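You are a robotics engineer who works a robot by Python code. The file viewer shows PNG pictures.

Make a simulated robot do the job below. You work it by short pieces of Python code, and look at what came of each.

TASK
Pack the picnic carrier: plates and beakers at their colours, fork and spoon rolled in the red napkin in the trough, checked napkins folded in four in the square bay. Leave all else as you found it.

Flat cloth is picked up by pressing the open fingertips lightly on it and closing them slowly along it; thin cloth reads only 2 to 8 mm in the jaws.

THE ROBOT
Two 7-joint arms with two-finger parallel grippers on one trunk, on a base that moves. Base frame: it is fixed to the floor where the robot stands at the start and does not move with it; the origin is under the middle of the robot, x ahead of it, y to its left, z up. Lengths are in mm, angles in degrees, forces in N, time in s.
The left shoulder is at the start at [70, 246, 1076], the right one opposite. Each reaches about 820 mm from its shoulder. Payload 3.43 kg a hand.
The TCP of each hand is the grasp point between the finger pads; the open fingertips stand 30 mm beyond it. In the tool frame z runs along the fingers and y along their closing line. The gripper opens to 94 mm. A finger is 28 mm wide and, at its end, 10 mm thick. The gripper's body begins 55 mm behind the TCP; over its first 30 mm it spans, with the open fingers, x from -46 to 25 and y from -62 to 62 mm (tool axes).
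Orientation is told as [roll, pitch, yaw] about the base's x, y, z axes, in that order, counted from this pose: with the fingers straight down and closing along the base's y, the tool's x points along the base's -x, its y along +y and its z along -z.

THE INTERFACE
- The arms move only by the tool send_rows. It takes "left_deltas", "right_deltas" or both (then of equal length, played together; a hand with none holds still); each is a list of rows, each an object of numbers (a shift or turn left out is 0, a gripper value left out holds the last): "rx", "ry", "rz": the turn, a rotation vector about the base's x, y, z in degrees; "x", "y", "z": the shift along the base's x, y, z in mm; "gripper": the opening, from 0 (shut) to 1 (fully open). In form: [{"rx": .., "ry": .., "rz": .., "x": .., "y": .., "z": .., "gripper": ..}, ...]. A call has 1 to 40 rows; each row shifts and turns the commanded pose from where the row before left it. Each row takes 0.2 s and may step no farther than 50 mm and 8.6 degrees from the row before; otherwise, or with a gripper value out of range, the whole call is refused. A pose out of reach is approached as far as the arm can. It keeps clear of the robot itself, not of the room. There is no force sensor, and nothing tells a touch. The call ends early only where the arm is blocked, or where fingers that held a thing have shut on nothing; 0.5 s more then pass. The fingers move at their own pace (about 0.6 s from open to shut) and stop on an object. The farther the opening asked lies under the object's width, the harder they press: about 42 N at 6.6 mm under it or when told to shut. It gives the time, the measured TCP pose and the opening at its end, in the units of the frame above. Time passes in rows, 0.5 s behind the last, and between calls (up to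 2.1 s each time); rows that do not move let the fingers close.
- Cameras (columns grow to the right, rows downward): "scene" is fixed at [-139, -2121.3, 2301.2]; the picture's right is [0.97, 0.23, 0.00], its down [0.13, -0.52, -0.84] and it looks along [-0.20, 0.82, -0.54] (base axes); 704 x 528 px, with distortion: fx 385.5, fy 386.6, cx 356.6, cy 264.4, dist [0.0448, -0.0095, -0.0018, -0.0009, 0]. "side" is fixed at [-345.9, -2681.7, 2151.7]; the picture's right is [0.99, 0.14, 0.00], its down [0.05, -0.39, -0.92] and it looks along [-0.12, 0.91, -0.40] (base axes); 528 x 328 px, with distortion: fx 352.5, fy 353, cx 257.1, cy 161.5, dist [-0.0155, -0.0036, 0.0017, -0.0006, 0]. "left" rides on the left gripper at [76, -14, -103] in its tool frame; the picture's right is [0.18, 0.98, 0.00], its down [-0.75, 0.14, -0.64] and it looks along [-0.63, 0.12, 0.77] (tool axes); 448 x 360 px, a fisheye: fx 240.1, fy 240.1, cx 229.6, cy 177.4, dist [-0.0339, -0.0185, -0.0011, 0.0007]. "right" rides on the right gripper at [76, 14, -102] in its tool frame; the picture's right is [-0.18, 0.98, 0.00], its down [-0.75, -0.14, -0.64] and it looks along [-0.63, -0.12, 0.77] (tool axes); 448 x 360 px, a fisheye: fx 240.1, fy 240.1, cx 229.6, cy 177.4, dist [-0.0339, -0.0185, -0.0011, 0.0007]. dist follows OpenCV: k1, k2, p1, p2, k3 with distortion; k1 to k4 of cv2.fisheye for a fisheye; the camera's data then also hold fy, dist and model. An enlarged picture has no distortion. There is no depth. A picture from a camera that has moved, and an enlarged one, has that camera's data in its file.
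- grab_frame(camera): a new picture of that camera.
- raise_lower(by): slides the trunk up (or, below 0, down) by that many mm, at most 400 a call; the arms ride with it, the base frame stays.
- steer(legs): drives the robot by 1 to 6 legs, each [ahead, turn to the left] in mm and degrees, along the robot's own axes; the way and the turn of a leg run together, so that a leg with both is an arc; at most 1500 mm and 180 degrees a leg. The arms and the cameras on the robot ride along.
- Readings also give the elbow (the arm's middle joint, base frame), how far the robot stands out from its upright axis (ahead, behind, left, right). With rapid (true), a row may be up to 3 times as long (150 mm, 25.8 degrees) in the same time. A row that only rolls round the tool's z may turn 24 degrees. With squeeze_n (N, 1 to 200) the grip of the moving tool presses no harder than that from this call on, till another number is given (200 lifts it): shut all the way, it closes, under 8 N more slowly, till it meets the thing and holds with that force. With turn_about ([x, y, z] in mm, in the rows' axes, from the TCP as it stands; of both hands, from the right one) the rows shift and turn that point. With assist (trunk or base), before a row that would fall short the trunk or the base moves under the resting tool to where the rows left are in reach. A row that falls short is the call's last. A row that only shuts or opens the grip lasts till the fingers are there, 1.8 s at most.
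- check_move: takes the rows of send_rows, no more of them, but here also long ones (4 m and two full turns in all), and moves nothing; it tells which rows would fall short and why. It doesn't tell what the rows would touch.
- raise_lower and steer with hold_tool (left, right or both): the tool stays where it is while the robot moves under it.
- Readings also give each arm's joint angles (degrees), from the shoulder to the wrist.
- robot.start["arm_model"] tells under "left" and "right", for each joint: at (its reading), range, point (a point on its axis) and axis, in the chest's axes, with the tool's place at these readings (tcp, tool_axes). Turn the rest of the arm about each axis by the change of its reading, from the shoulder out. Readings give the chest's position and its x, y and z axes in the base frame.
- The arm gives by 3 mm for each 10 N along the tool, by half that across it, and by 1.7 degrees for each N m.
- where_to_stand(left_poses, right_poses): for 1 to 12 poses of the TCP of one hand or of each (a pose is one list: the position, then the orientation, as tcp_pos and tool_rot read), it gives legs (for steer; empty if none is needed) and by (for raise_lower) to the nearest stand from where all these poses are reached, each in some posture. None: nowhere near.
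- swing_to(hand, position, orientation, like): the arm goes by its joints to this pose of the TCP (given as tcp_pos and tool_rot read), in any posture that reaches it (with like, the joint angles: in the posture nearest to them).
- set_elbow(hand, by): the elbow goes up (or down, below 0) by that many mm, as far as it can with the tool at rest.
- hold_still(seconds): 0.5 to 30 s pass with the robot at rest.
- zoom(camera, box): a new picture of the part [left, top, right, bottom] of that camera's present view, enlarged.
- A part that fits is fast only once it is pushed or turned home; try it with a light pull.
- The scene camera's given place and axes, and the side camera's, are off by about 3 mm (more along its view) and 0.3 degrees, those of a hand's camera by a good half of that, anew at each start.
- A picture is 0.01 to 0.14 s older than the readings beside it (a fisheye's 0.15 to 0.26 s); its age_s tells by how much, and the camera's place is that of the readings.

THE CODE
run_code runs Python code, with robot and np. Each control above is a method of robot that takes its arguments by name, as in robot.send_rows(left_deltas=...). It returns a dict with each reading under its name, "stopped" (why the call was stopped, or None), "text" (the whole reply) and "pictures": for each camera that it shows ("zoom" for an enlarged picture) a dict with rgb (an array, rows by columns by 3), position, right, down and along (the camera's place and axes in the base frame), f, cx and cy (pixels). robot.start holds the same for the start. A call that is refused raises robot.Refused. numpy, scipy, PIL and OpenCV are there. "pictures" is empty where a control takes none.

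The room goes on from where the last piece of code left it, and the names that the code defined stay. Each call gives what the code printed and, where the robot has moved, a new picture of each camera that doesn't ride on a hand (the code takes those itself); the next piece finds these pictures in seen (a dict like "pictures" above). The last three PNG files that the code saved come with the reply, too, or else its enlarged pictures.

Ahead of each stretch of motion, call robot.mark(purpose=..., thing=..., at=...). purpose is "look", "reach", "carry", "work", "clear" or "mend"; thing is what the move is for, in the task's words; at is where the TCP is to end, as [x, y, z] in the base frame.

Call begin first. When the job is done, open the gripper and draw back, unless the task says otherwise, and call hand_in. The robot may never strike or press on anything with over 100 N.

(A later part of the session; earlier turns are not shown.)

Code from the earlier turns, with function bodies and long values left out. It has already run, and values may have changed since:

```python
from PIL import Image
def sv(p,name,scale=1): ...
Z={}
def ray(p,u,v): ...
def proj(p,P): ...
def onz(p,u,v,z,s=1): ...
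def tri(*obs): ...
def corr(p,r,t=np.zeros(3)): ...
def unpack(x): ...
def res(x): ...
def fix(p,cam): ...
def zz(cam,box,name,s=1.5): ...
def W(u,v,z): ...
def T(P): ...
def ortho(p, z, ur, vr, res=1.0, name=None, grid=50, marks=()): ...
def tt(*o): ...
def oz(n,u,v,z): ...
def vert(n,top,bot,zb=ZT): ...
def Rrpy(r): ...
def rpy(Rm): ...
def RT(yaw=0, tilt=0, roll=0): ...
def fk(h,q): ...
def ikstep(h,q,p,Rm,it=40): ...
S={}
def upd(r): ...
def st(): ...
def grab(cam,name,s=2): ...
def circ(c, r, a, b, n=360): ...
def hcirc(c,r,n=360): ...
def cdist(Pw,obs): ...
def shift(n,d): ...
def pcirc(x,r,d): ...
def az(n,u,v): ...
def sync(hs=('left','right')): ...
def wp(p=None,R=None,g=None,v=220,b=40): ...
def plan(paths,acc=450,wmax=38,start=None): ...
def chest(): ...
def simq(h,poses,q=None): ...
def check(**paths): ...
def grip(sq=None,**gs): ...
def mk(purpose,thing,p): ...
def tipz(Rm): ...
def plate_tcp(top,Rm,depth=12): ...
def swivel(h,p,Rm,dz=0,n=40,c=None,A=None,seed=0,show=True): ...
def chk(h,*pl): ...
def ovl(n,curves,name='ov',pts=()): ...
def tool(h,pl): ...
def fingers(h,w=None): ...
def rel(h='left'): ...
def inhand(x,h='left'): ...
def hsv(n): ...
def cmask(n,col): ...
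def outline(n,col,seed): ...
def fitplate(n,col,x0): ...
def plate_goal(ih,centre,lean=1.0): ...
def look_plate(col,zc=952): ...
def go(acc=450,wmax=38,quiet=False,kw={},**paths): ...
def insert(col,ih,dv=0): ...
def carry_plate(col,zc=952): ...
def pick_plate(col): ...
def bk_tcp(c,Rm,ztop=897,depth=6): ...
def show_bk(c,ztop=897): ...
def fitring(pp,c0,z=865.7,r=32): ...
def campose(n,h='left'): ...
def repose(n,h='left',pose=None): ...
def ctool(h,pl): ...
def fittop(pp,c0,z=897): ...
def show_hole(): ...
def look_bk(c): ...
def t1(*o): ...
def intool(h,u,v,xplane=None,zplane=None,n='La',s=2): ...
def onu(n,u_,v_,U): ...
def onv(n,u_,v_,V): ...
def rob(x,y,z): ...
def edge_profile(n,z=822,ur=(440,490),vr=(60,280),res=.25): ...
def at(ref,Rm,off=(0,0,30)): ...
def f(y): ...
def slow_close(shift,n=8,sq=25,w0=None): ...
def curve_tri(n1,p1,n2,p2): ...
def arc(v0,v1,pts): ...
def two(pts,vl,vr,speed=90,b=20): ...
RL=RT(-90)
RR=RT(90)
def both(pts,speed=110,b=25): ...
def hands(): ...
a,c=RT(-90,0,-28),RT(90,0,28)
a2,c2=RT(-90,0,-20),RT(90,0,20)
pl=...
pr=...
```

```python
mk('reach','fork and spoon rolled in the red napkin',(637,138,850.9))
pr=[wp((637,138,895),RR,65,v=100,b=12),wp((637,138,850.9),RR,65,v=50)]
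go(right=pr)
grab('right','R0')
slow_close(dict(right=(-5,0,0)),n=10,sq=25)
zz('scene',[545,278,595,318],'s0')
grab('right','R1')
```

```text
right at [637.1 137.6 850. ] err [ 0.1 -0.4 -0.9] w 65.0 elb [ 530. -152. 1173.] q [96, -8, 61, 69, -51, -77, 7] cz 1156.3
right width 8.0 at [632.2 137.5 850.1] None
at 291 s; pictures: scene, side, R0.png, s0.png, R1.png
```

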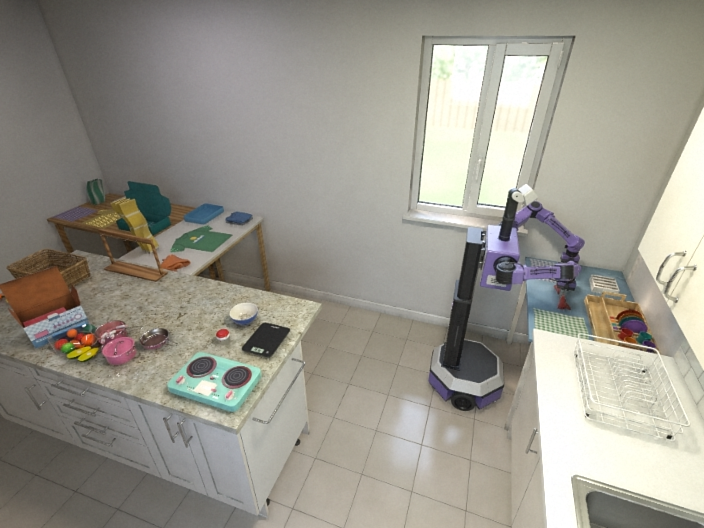

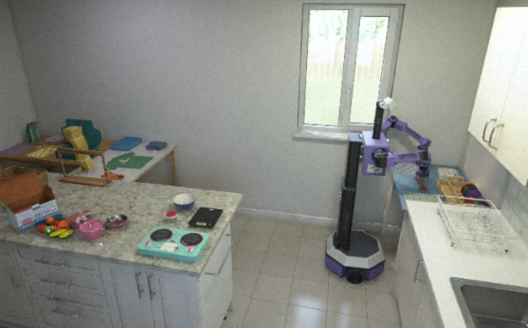

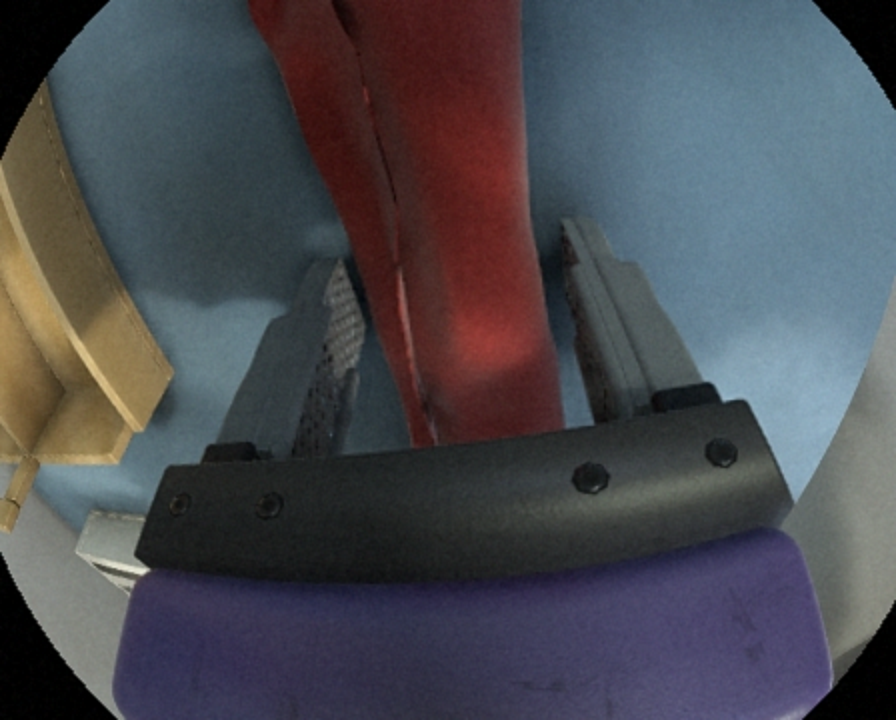

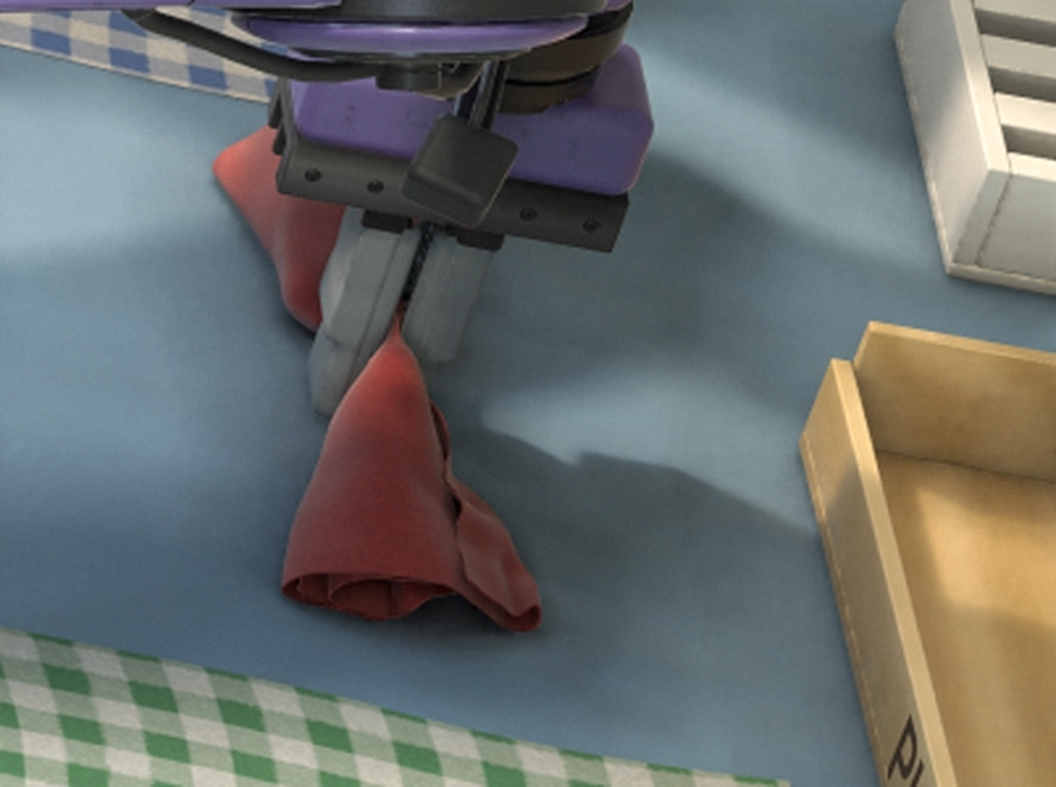

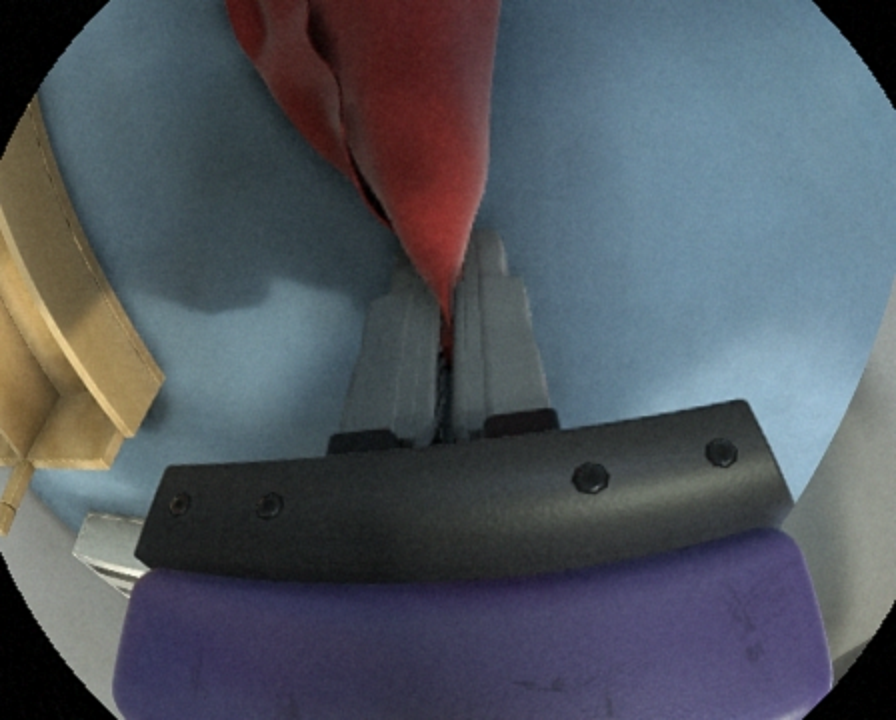

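```python
mk('carry','fork and spoon rolled in the red napkin',(798,-30,868))
pr=[wp((634,137,880),RR,v=45,b=10),wp((655,118,922),RR,v=70)]
go(right=pr)
zz('scene',[545,275,605,322],'s0')
zz('side',[402,165,442,196],'sd')
grab('left','L0')
```

```text
right at [654.8 117.8 921.3] err [-0.2 -0.2 -0.7] w 8.0 elb [ 530. -177. 1213.] q [104, -3, 65, 73, -44, -84, 6] cz 1156.2
at 293 s; pictures: scene, side, s0.png, sd.png, L0.png
```

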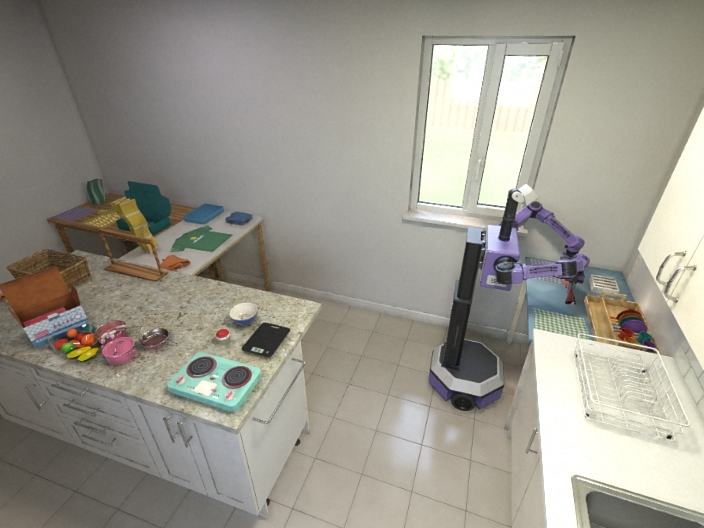

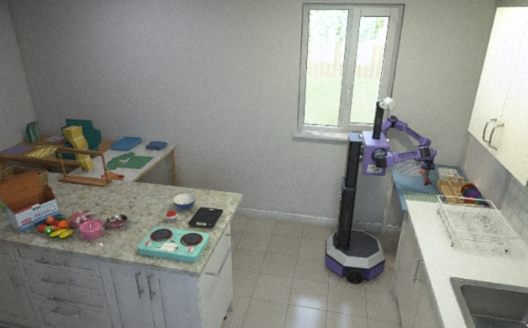

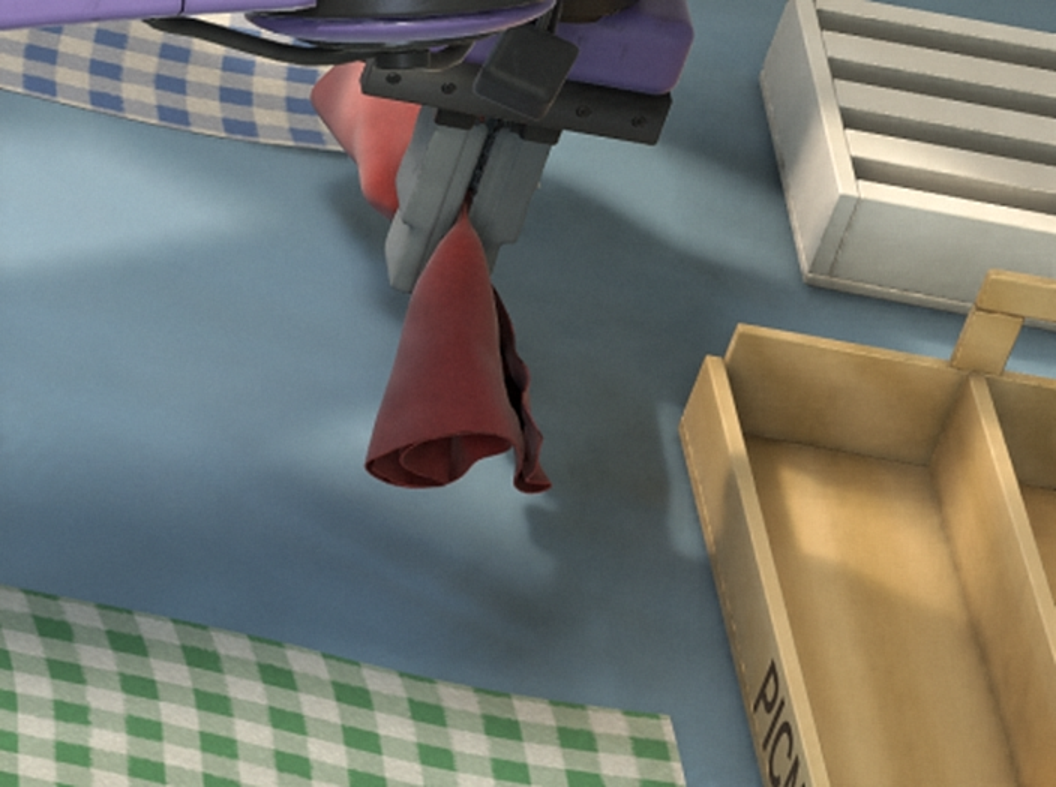

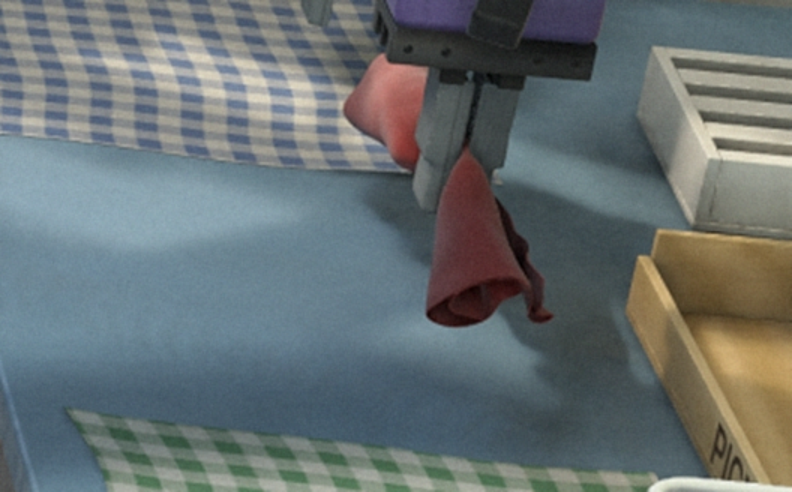

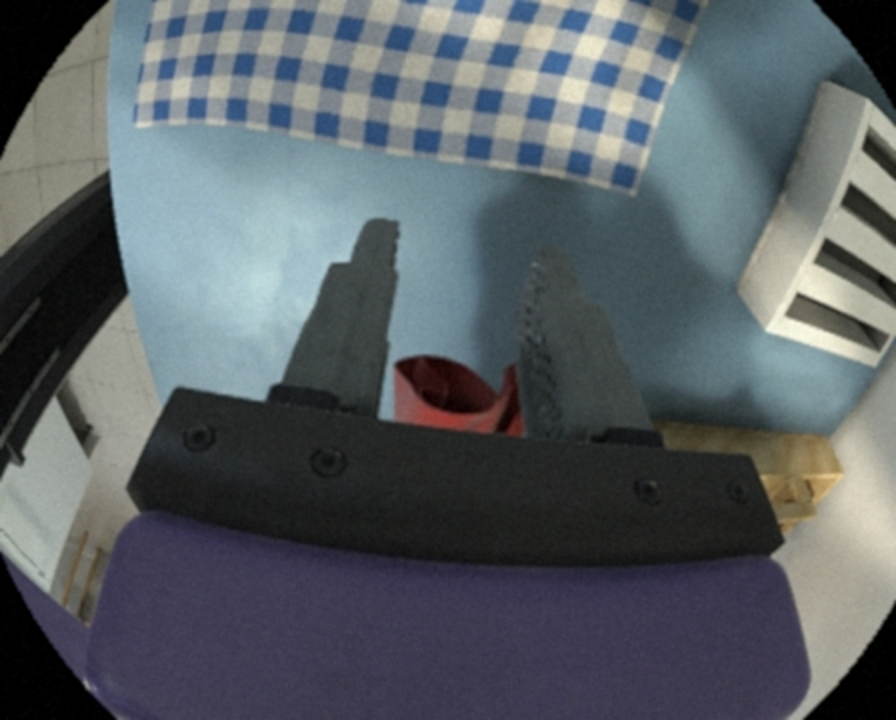

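```python
print(onv('s0',367,468,-8),onv('s0',550,487,-8),onv('s0',420,488,-8),onv('s0',312,97,248))
pr=[wp((700,10,930),RR,v=130,b=30),wp((790,-40,930),RR,v=130,b=12),wp((802,-42,912),RR,v=70)]
check(right=pr)
go(right=pr)
zz('scene',[575,280,635,345],'s0')
grab('right','R0')
zz('side',[425,165,475,205],'sd')
```

```text
[620.5  -8.  892.1] [676.8  -8.  898.4] [638.4  -8.  888. ] [625.2 248.  883.9]
right rows 12 qmin [ 96.  -2.  63.  53. -46. -90. -21.] qmax [106.  14.  65.  80. -43. -83.   6.] err 0.2 elbow v -264.0 -183.0 z 1177.0
every row is in reach
right at [801.9 -42.6 911.7] err [-0.1 -0.6 -0.3] w 8.0 elb [ 542. -241. 1175.] q [96, 10, 66, 53, -44, -90, -21] cz 1156.3
at 296 s; pictures: scene, side, s0.png, R0.png, sd.png
```

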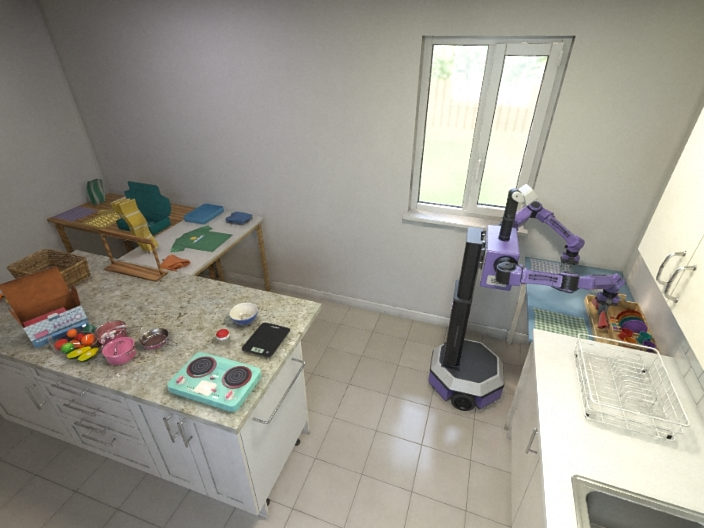

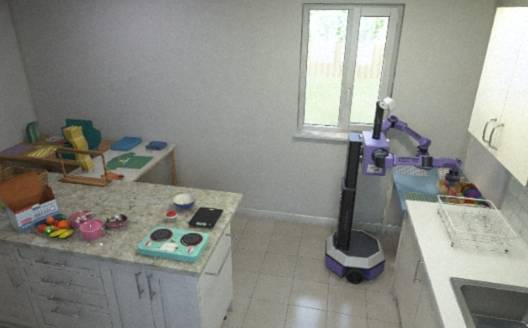

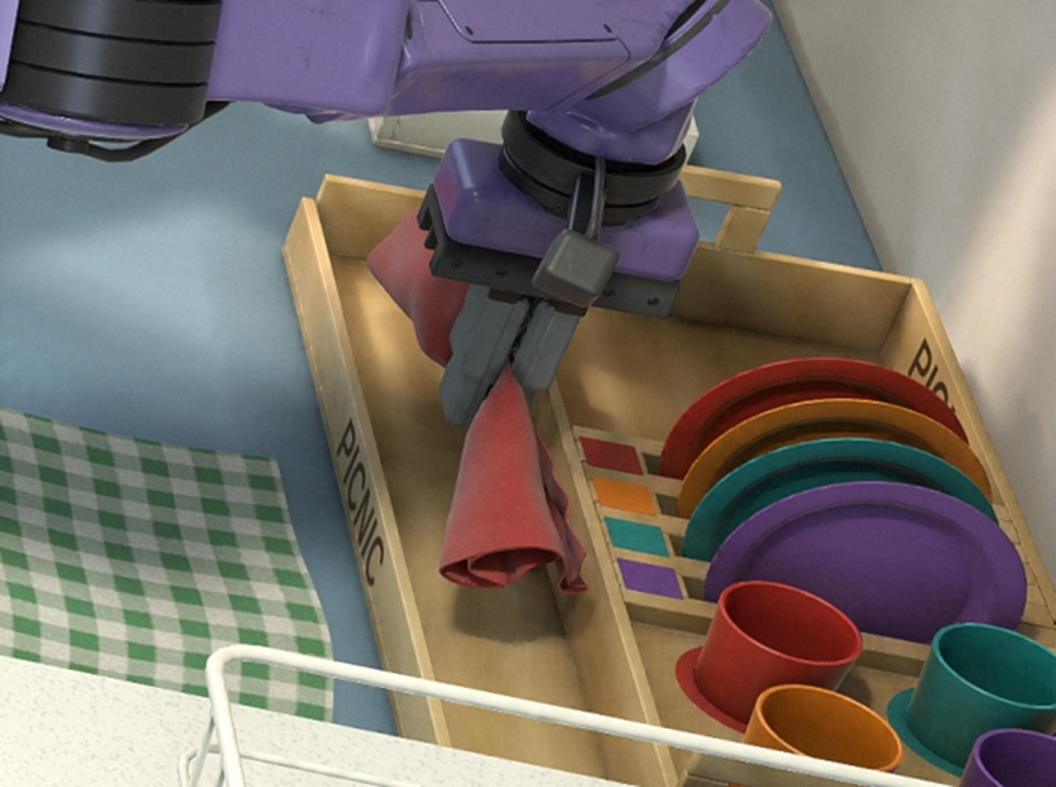

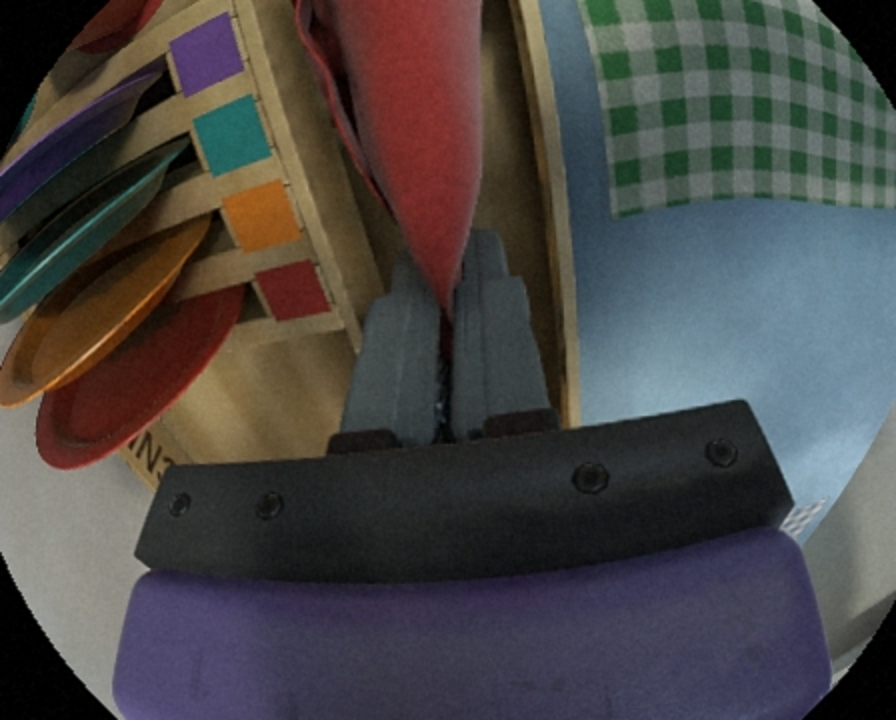

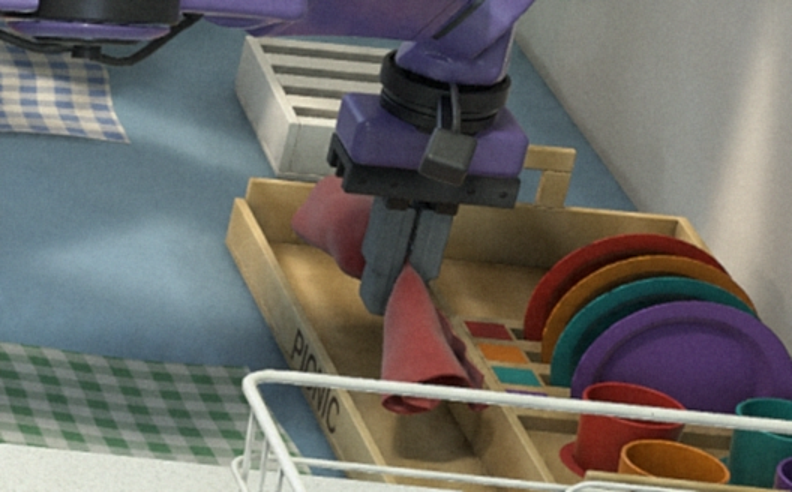

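```python
repose('R0','right',(np.array(S['right_tcp_pos']),Rrpy(S['right_tool_rot'])))
ortho(Z['R0'],875,(740,880),(-140,40),0.3,'oa',grid=20)
ortho(Z['R0'],855,(740,880),(-140,40),0.3,'ob',grid=20)
Image.fromarray(np.hstack([np.array(Image.open(n+'.png')) for n in ('oa','ob')])).save('o1.png')
print(onv('s0',441,570,-168),onv('s0',587,590,-168),onv('s0',368,260,88))
```

```text
[ 766.3 -168.   883. ] [ 822.8 -168.   887.8] [773.2  88.  872.9]
at 296 s; pictures: oa.png, ob.png, o1.png
```

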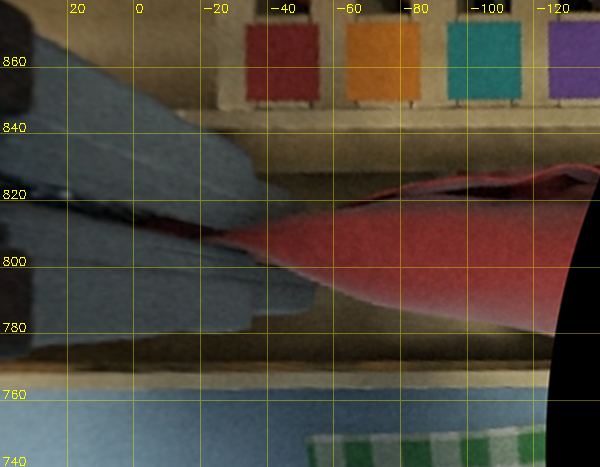

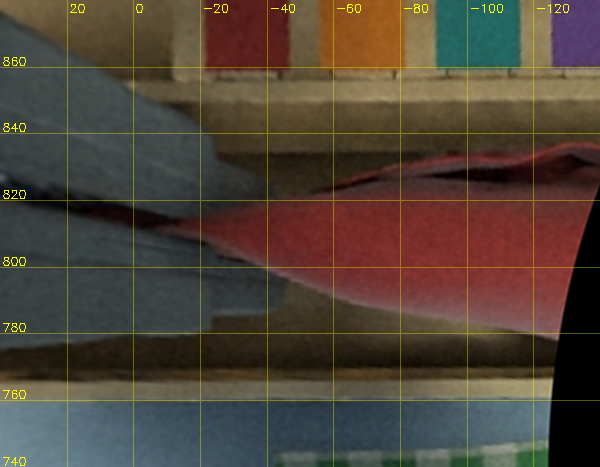

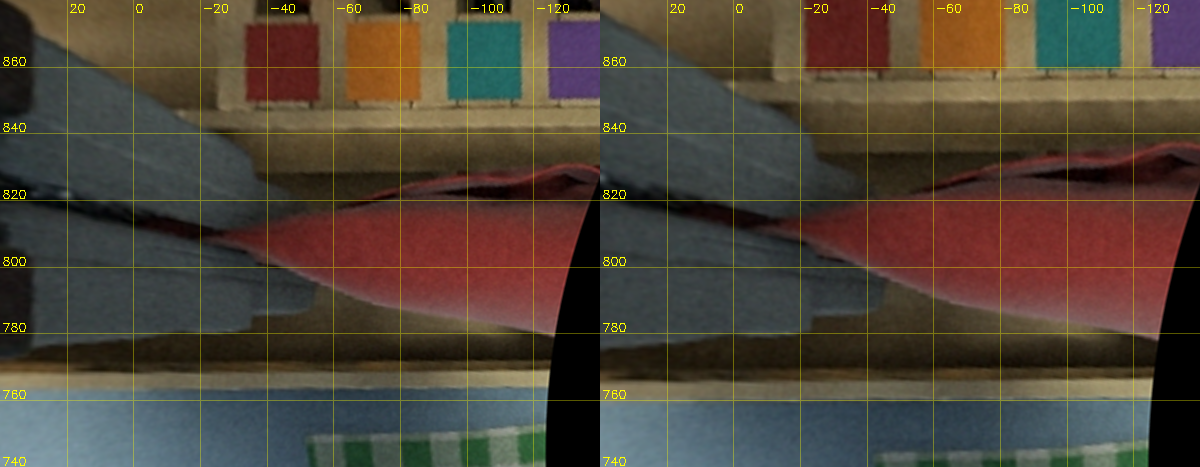

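```python
pr=[wp((804,-42,885),RR,v=50,b=5),wp((805,-42,866),RR,v=30)]
go(right=pr)
zz('scene',[575,285,630,340],'s0')
grab('right','R0')
zz('side',[428,170,472,205],'sd')
```

```text
right at [805.5 -42.7 865. ] err [ 0.5 -0.7 -1. ] w 8.0 elb [ 542. -228. 1149.] q [91, 7, 64, 48, -46, -86, -25] cz 1156.3
at 298 s; pictures: scene, side, s0.png, R0.png, sd.png
```

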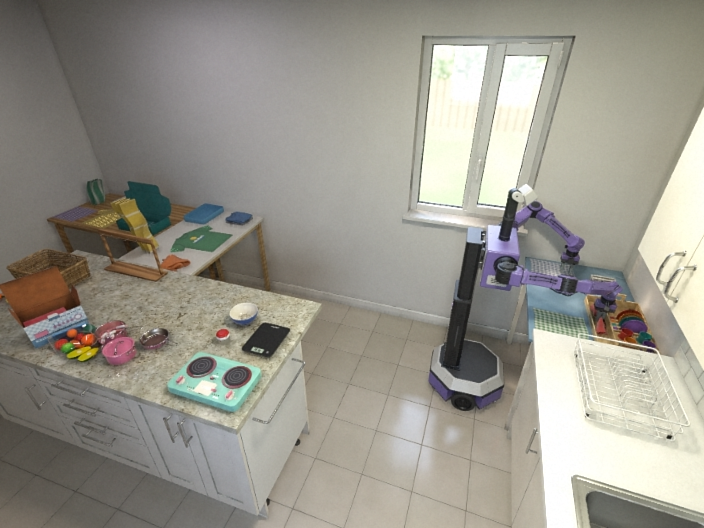

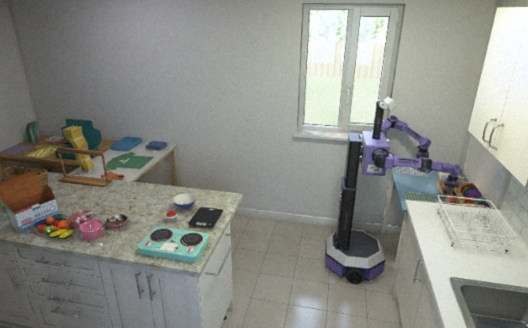

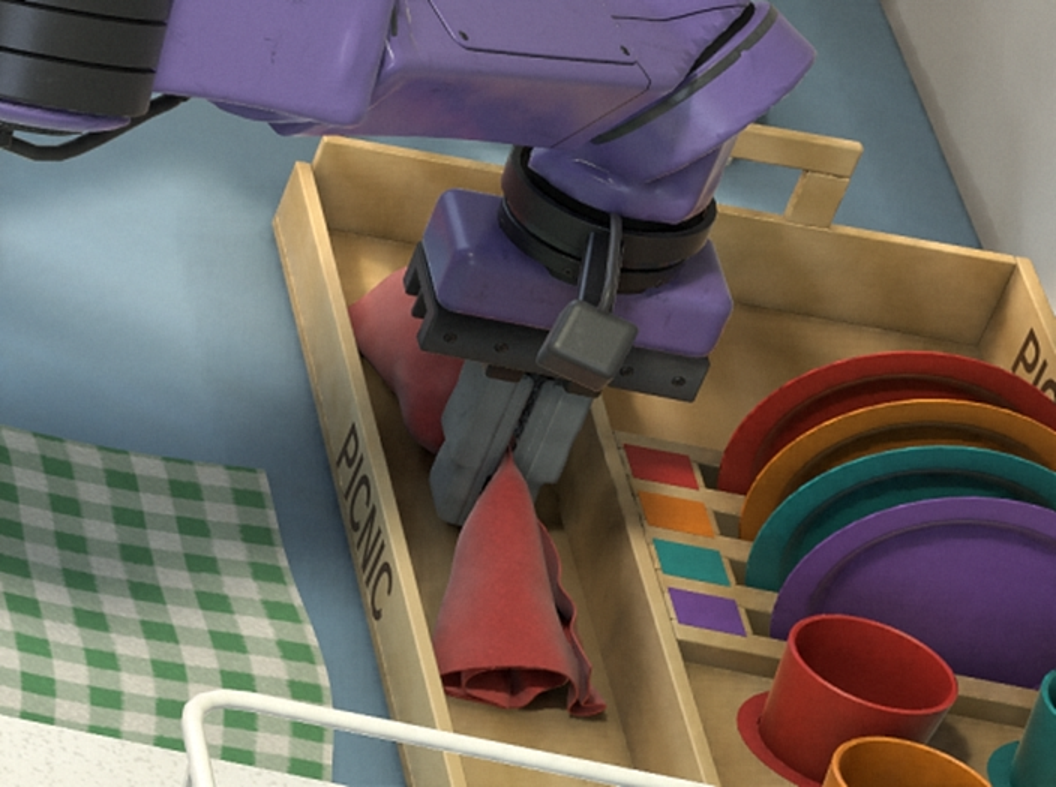

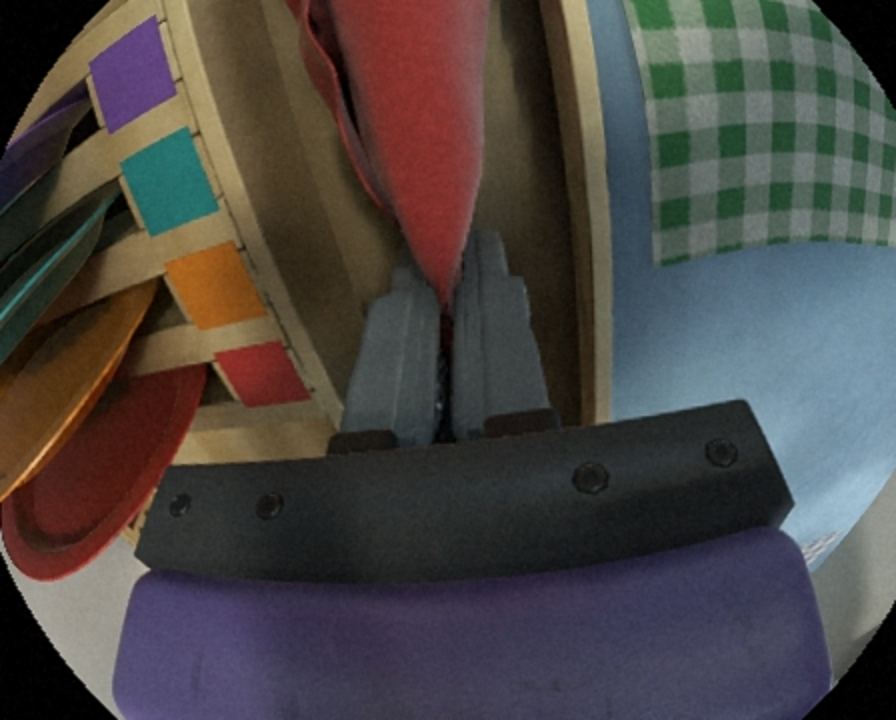

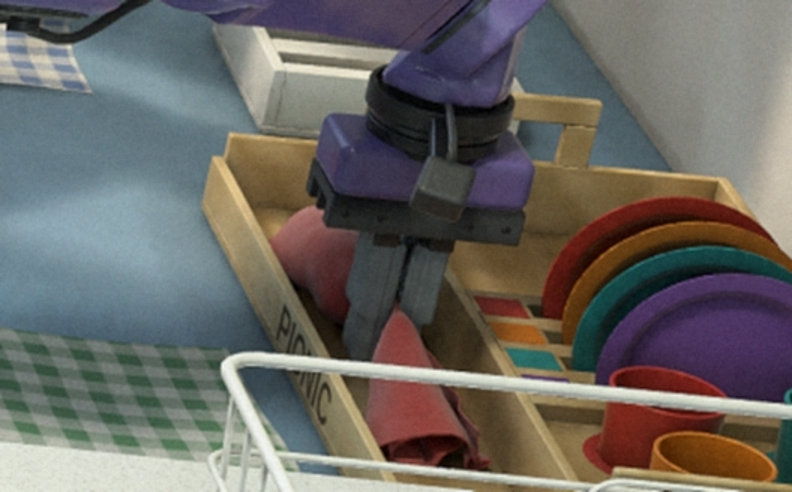

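```python
repose('R0','right',(np.array(S['right_tcp_pos']),Rrpy(S['right_tool_rot'])))
for px in [(262,60),(310,190),(350,290)]:
    print(onu('R0',*px,841))
for px in [(200,50),(250,200),(325,380)]:
    print(onu('R0',*px,841))
ortho(Z['R0'],831,(740,880),(-140,40),0.3,'oa',grid=20)
ortho(Z['R0'],875,(740,880),(-140,40),0.3,'ob',grid=20)
Image.fromarray(np.hstack([np.array(Image.open(n+'.png')) for n in ('oa','ob')])).save('o1.png')
```

```text
[ 841.  -124.7  844.3]
[841.  -82.5 839.1]
[841.  -44.6 835.3]
[ 841.  -131.3  875.2]
[841.  -94.3 875. ]
[841.  -42.4 876.5]
at 298 s; pictures: oa.png, ob.png, o1.png
```

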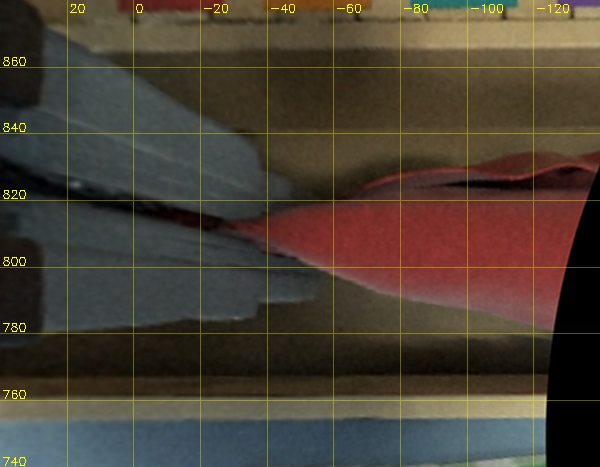

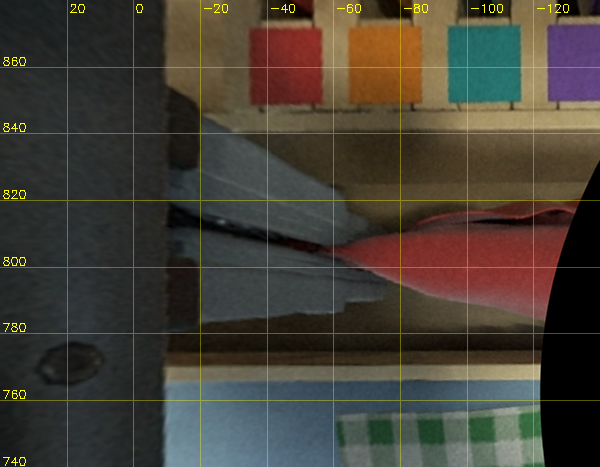

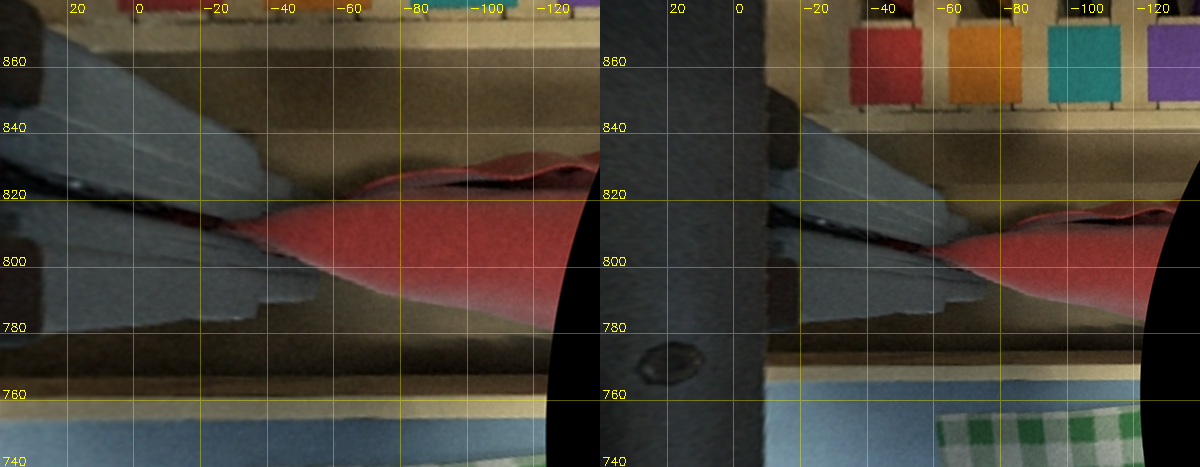

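```python
go(right=[wp((806,-42,864),RR,v=10)])
mk('clear','fork and spoon rolled in the red napkin',(770,-42,960))
pr=[wp((802,-42,864.5),RR,33,v=5,b=0),wp((801,-42,885),RR,38,v=45,b=5),wp((798,-42,915),RR,50,v=90,b=10),wp((770,-42,965),RR,50,v=120)]
go(right=pr)
zz('scene',[575,285,630,340],'s0')
grab('right','R0')
zz('side',[428,170,472,205],'sd')
```

```text
right at [806.5 -42.1 863.4] err [ 0.5 -0.1 -0.6] w 8.0 elb [ 541. -226. 1148.] q [91, 7, 64, 47, -46, -86, -25] cz 1156.3
right at [770.3 -42.4 964.1] err [ 0.3 -0.4 -0.9] w 50.2 elb [ 533. -272. 1218.] q [105, 16, 65, 67, -41, -92, -13] cz 1156.6
at 302 s; pictures: scene, side, s0.png, R0.png, sd.png
```

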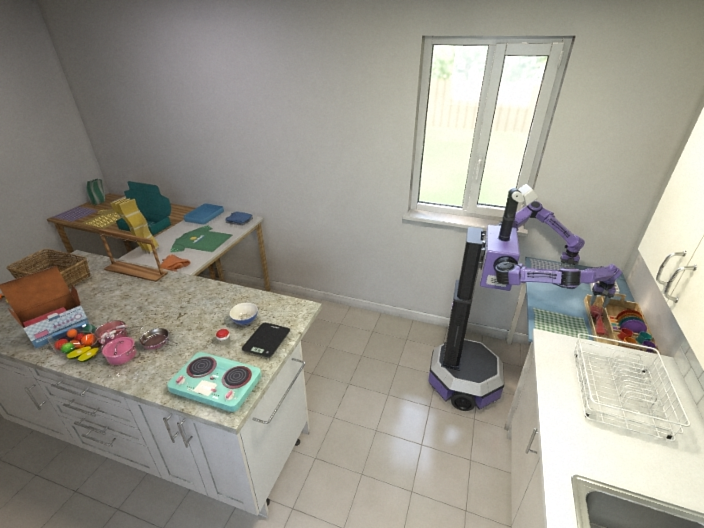

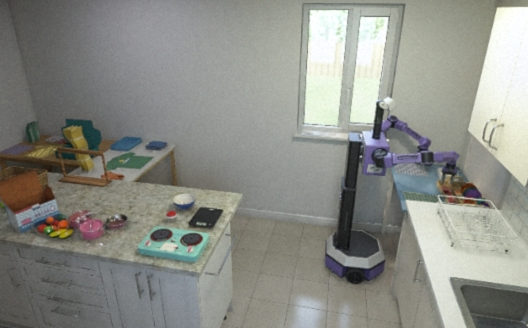

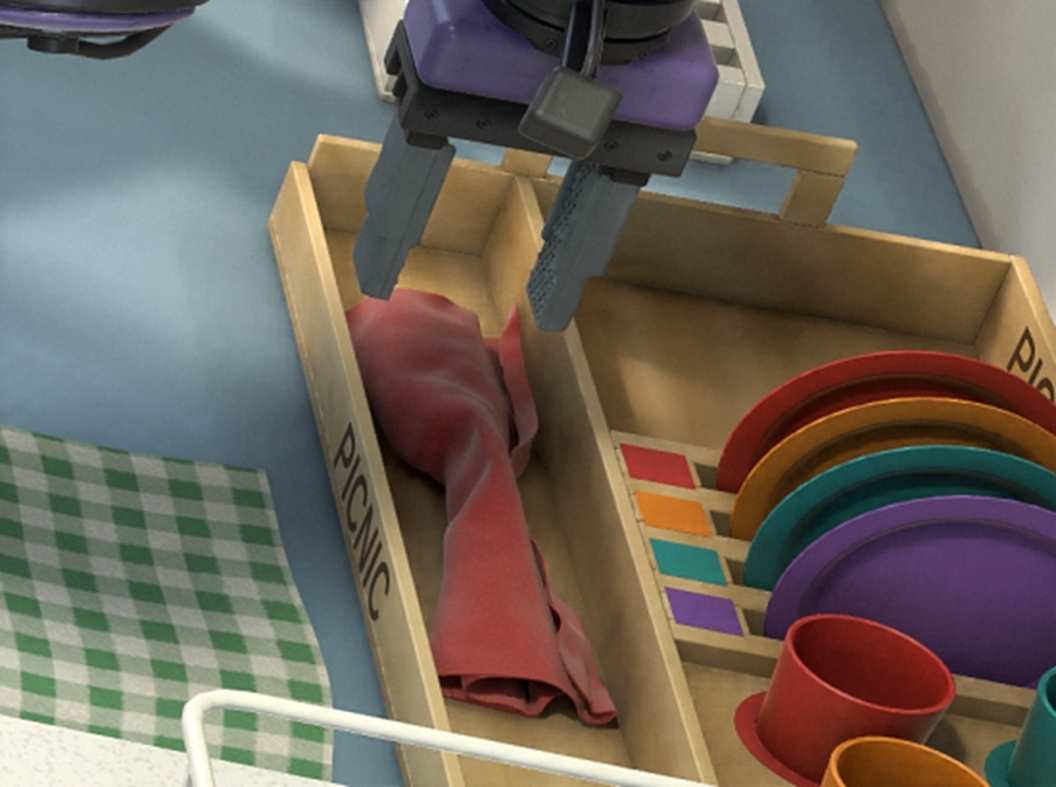

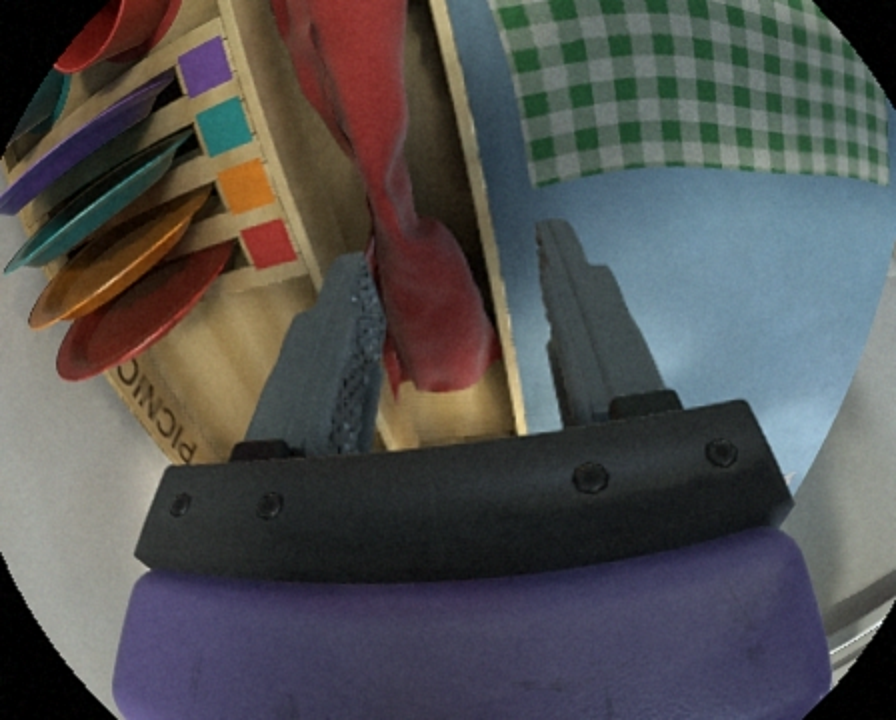

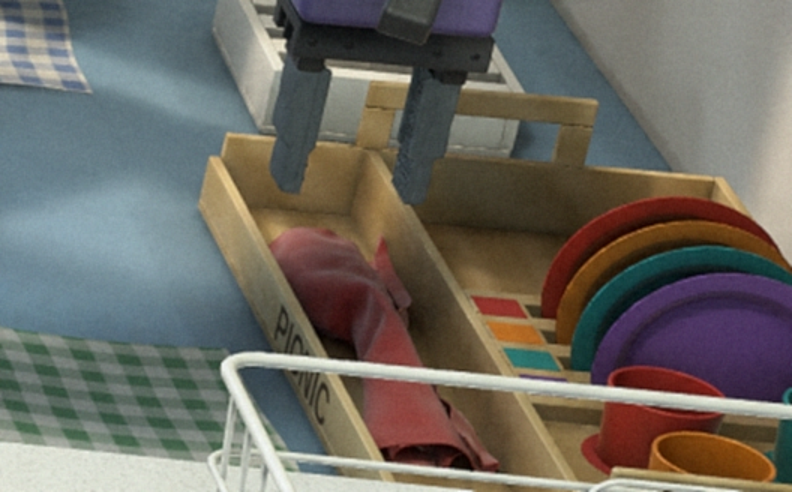

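```python
zz('scene',[520,295,610,345],'sx')
repose('R0','right',(np.array(S['right_tcp_pos']),Rrpy(S['right_tool_rot'])))
ortho(Z['sx'],821,(420,780),(-330,20),0.5,'oa',grid=20)
ortho(Z['R0'],821,(420,780),(-330,20),0.5,'ob',grid=20)
Image.fromarray(np.hstack([np.array(Image.open(n+'.png')) for n in ('oa','ob')])).save('o1.png')
for ro in (40,50,55):
    a=RT(-90,0,ro)
    print(ro); check(left=[wp((680,100,1000),RL),wp(at((930,70,1000),a),a),wp(at((990,70,960),a),a),wp(at((901,70,872),a),a)])
```

```text
40
left rows 18 qmin [ 89. -15.  48.  11. -89. -84. -45.] qmax [122.  53.  66. 107. -39. -46.  -9.] err 12.6 elbow v 170.0 483.0 z 1139.0
left hand would fall short: row 13, 14 (row 13: the arm is stretched; short by 5.0 mm and 0.0 degrees; another posture of the arm reaches the last pose; with assist the robot looks for a place from which the rows are in reach)
50
left rows 18 qmin [  95.   -7.   42.   32. -111.  -84.  -25.] qmax [122.  53.  59. 107. -39. -40.  17.] err 0.1 elbow v 215.0 483.0 z 1162.0
every row is in reach
55
left rows 19 qmin [  97.   -5.   42.   40. -123.  -84.  -24.] qmax [122.  53.  59. 107. -39. -38.  28.] err 0.2 elbow v 226.0 483.0 z 1171.0
every row is in reach
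at 302 s; pictures: scene, side, oa.png, ob.png, o1.png
```

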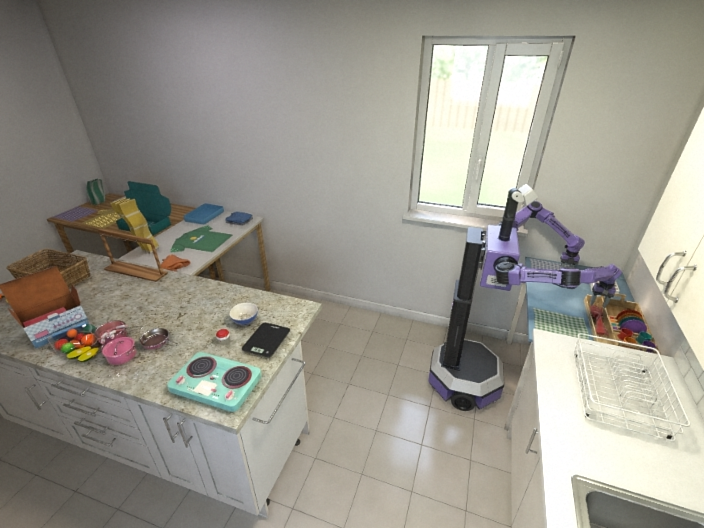

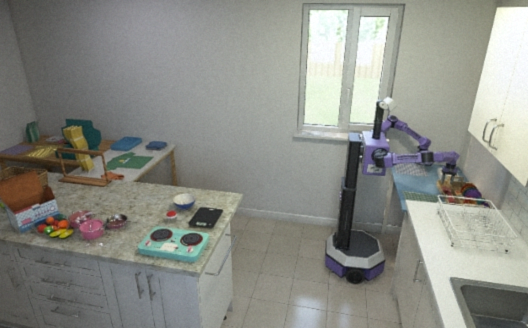

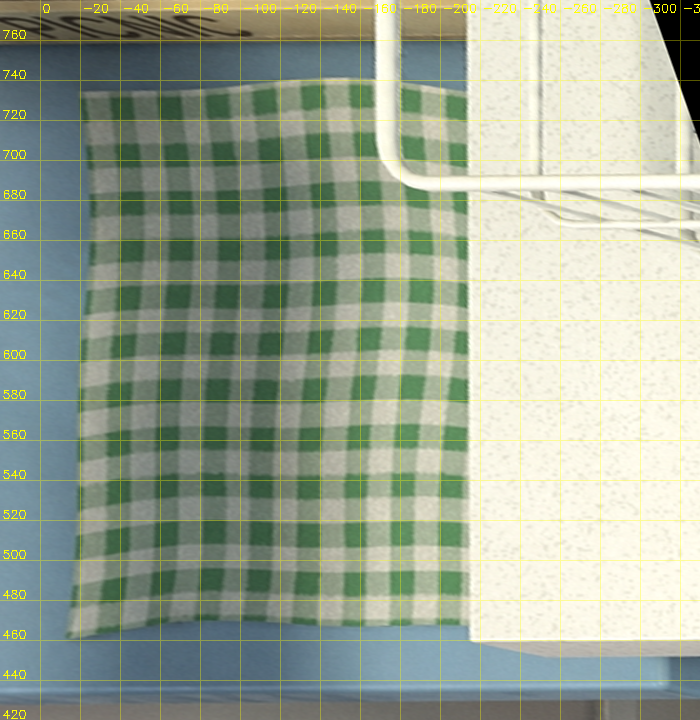

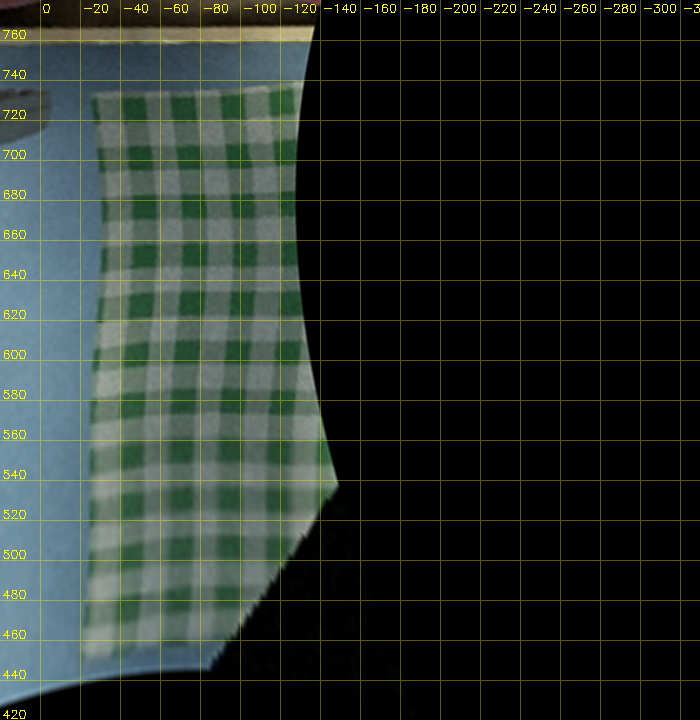

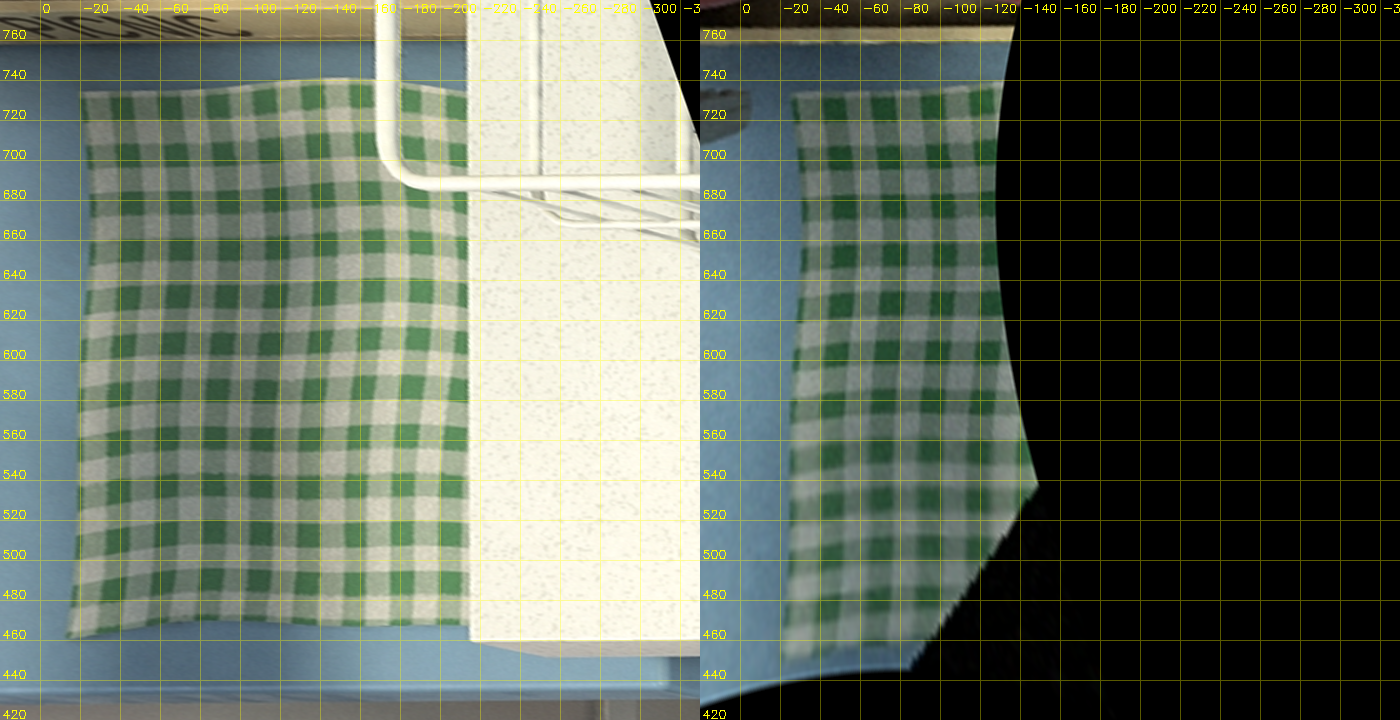

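```python
pl=[wp((620,60,950),RL,36,v=220,b=40),wp((601,-62,915),RL,36,v=160)]
pr=[wp((660,-190,965),RR,36,v=220,b=40),wp((598,-255,915),RR,36,v=160)]
check(left=pl,right=pr)
check(left=pl+[wp((601,-62,850),RL),wp((601,-62,990),RL)],right=pr+[wp((598,-255,850),RR),wp((598,-255,990),RR)])
```

```text
left rows 12 qmin [111.  -4.  48.  86. -52. -83. -24.] qmax [122.  53.  61. 109. -44. -74.   7.] err 0.1 elbow v 226.0 484.0 z 1241.0
right rows 12 qmin [105.  17.  51.  69. -64. -92. -13.] qmax [118.  71.  65. 123. -41. -88.  -9.] err 0.1 elbow v -494.0 -279.0 z 1194.0
every row is in reach
left rows 17 qmin [106.  -6.  48.  84. -52. -83. -24.] qmax [122.  53.  66. 109. -35. -71.   7.] err 0.2 elbow v 219.0 484.0 z 1220.0
right rows 17 qmin [ 105.   17.   50.   69.  -71. -101.  -13.] qmax [127.  72.  65. 124. -41. -81.  -7.] err 0.1 elbow v -497.0 -279.0 z 1185.0
every row is in reach
at 302 s; pictures: scene, side
```

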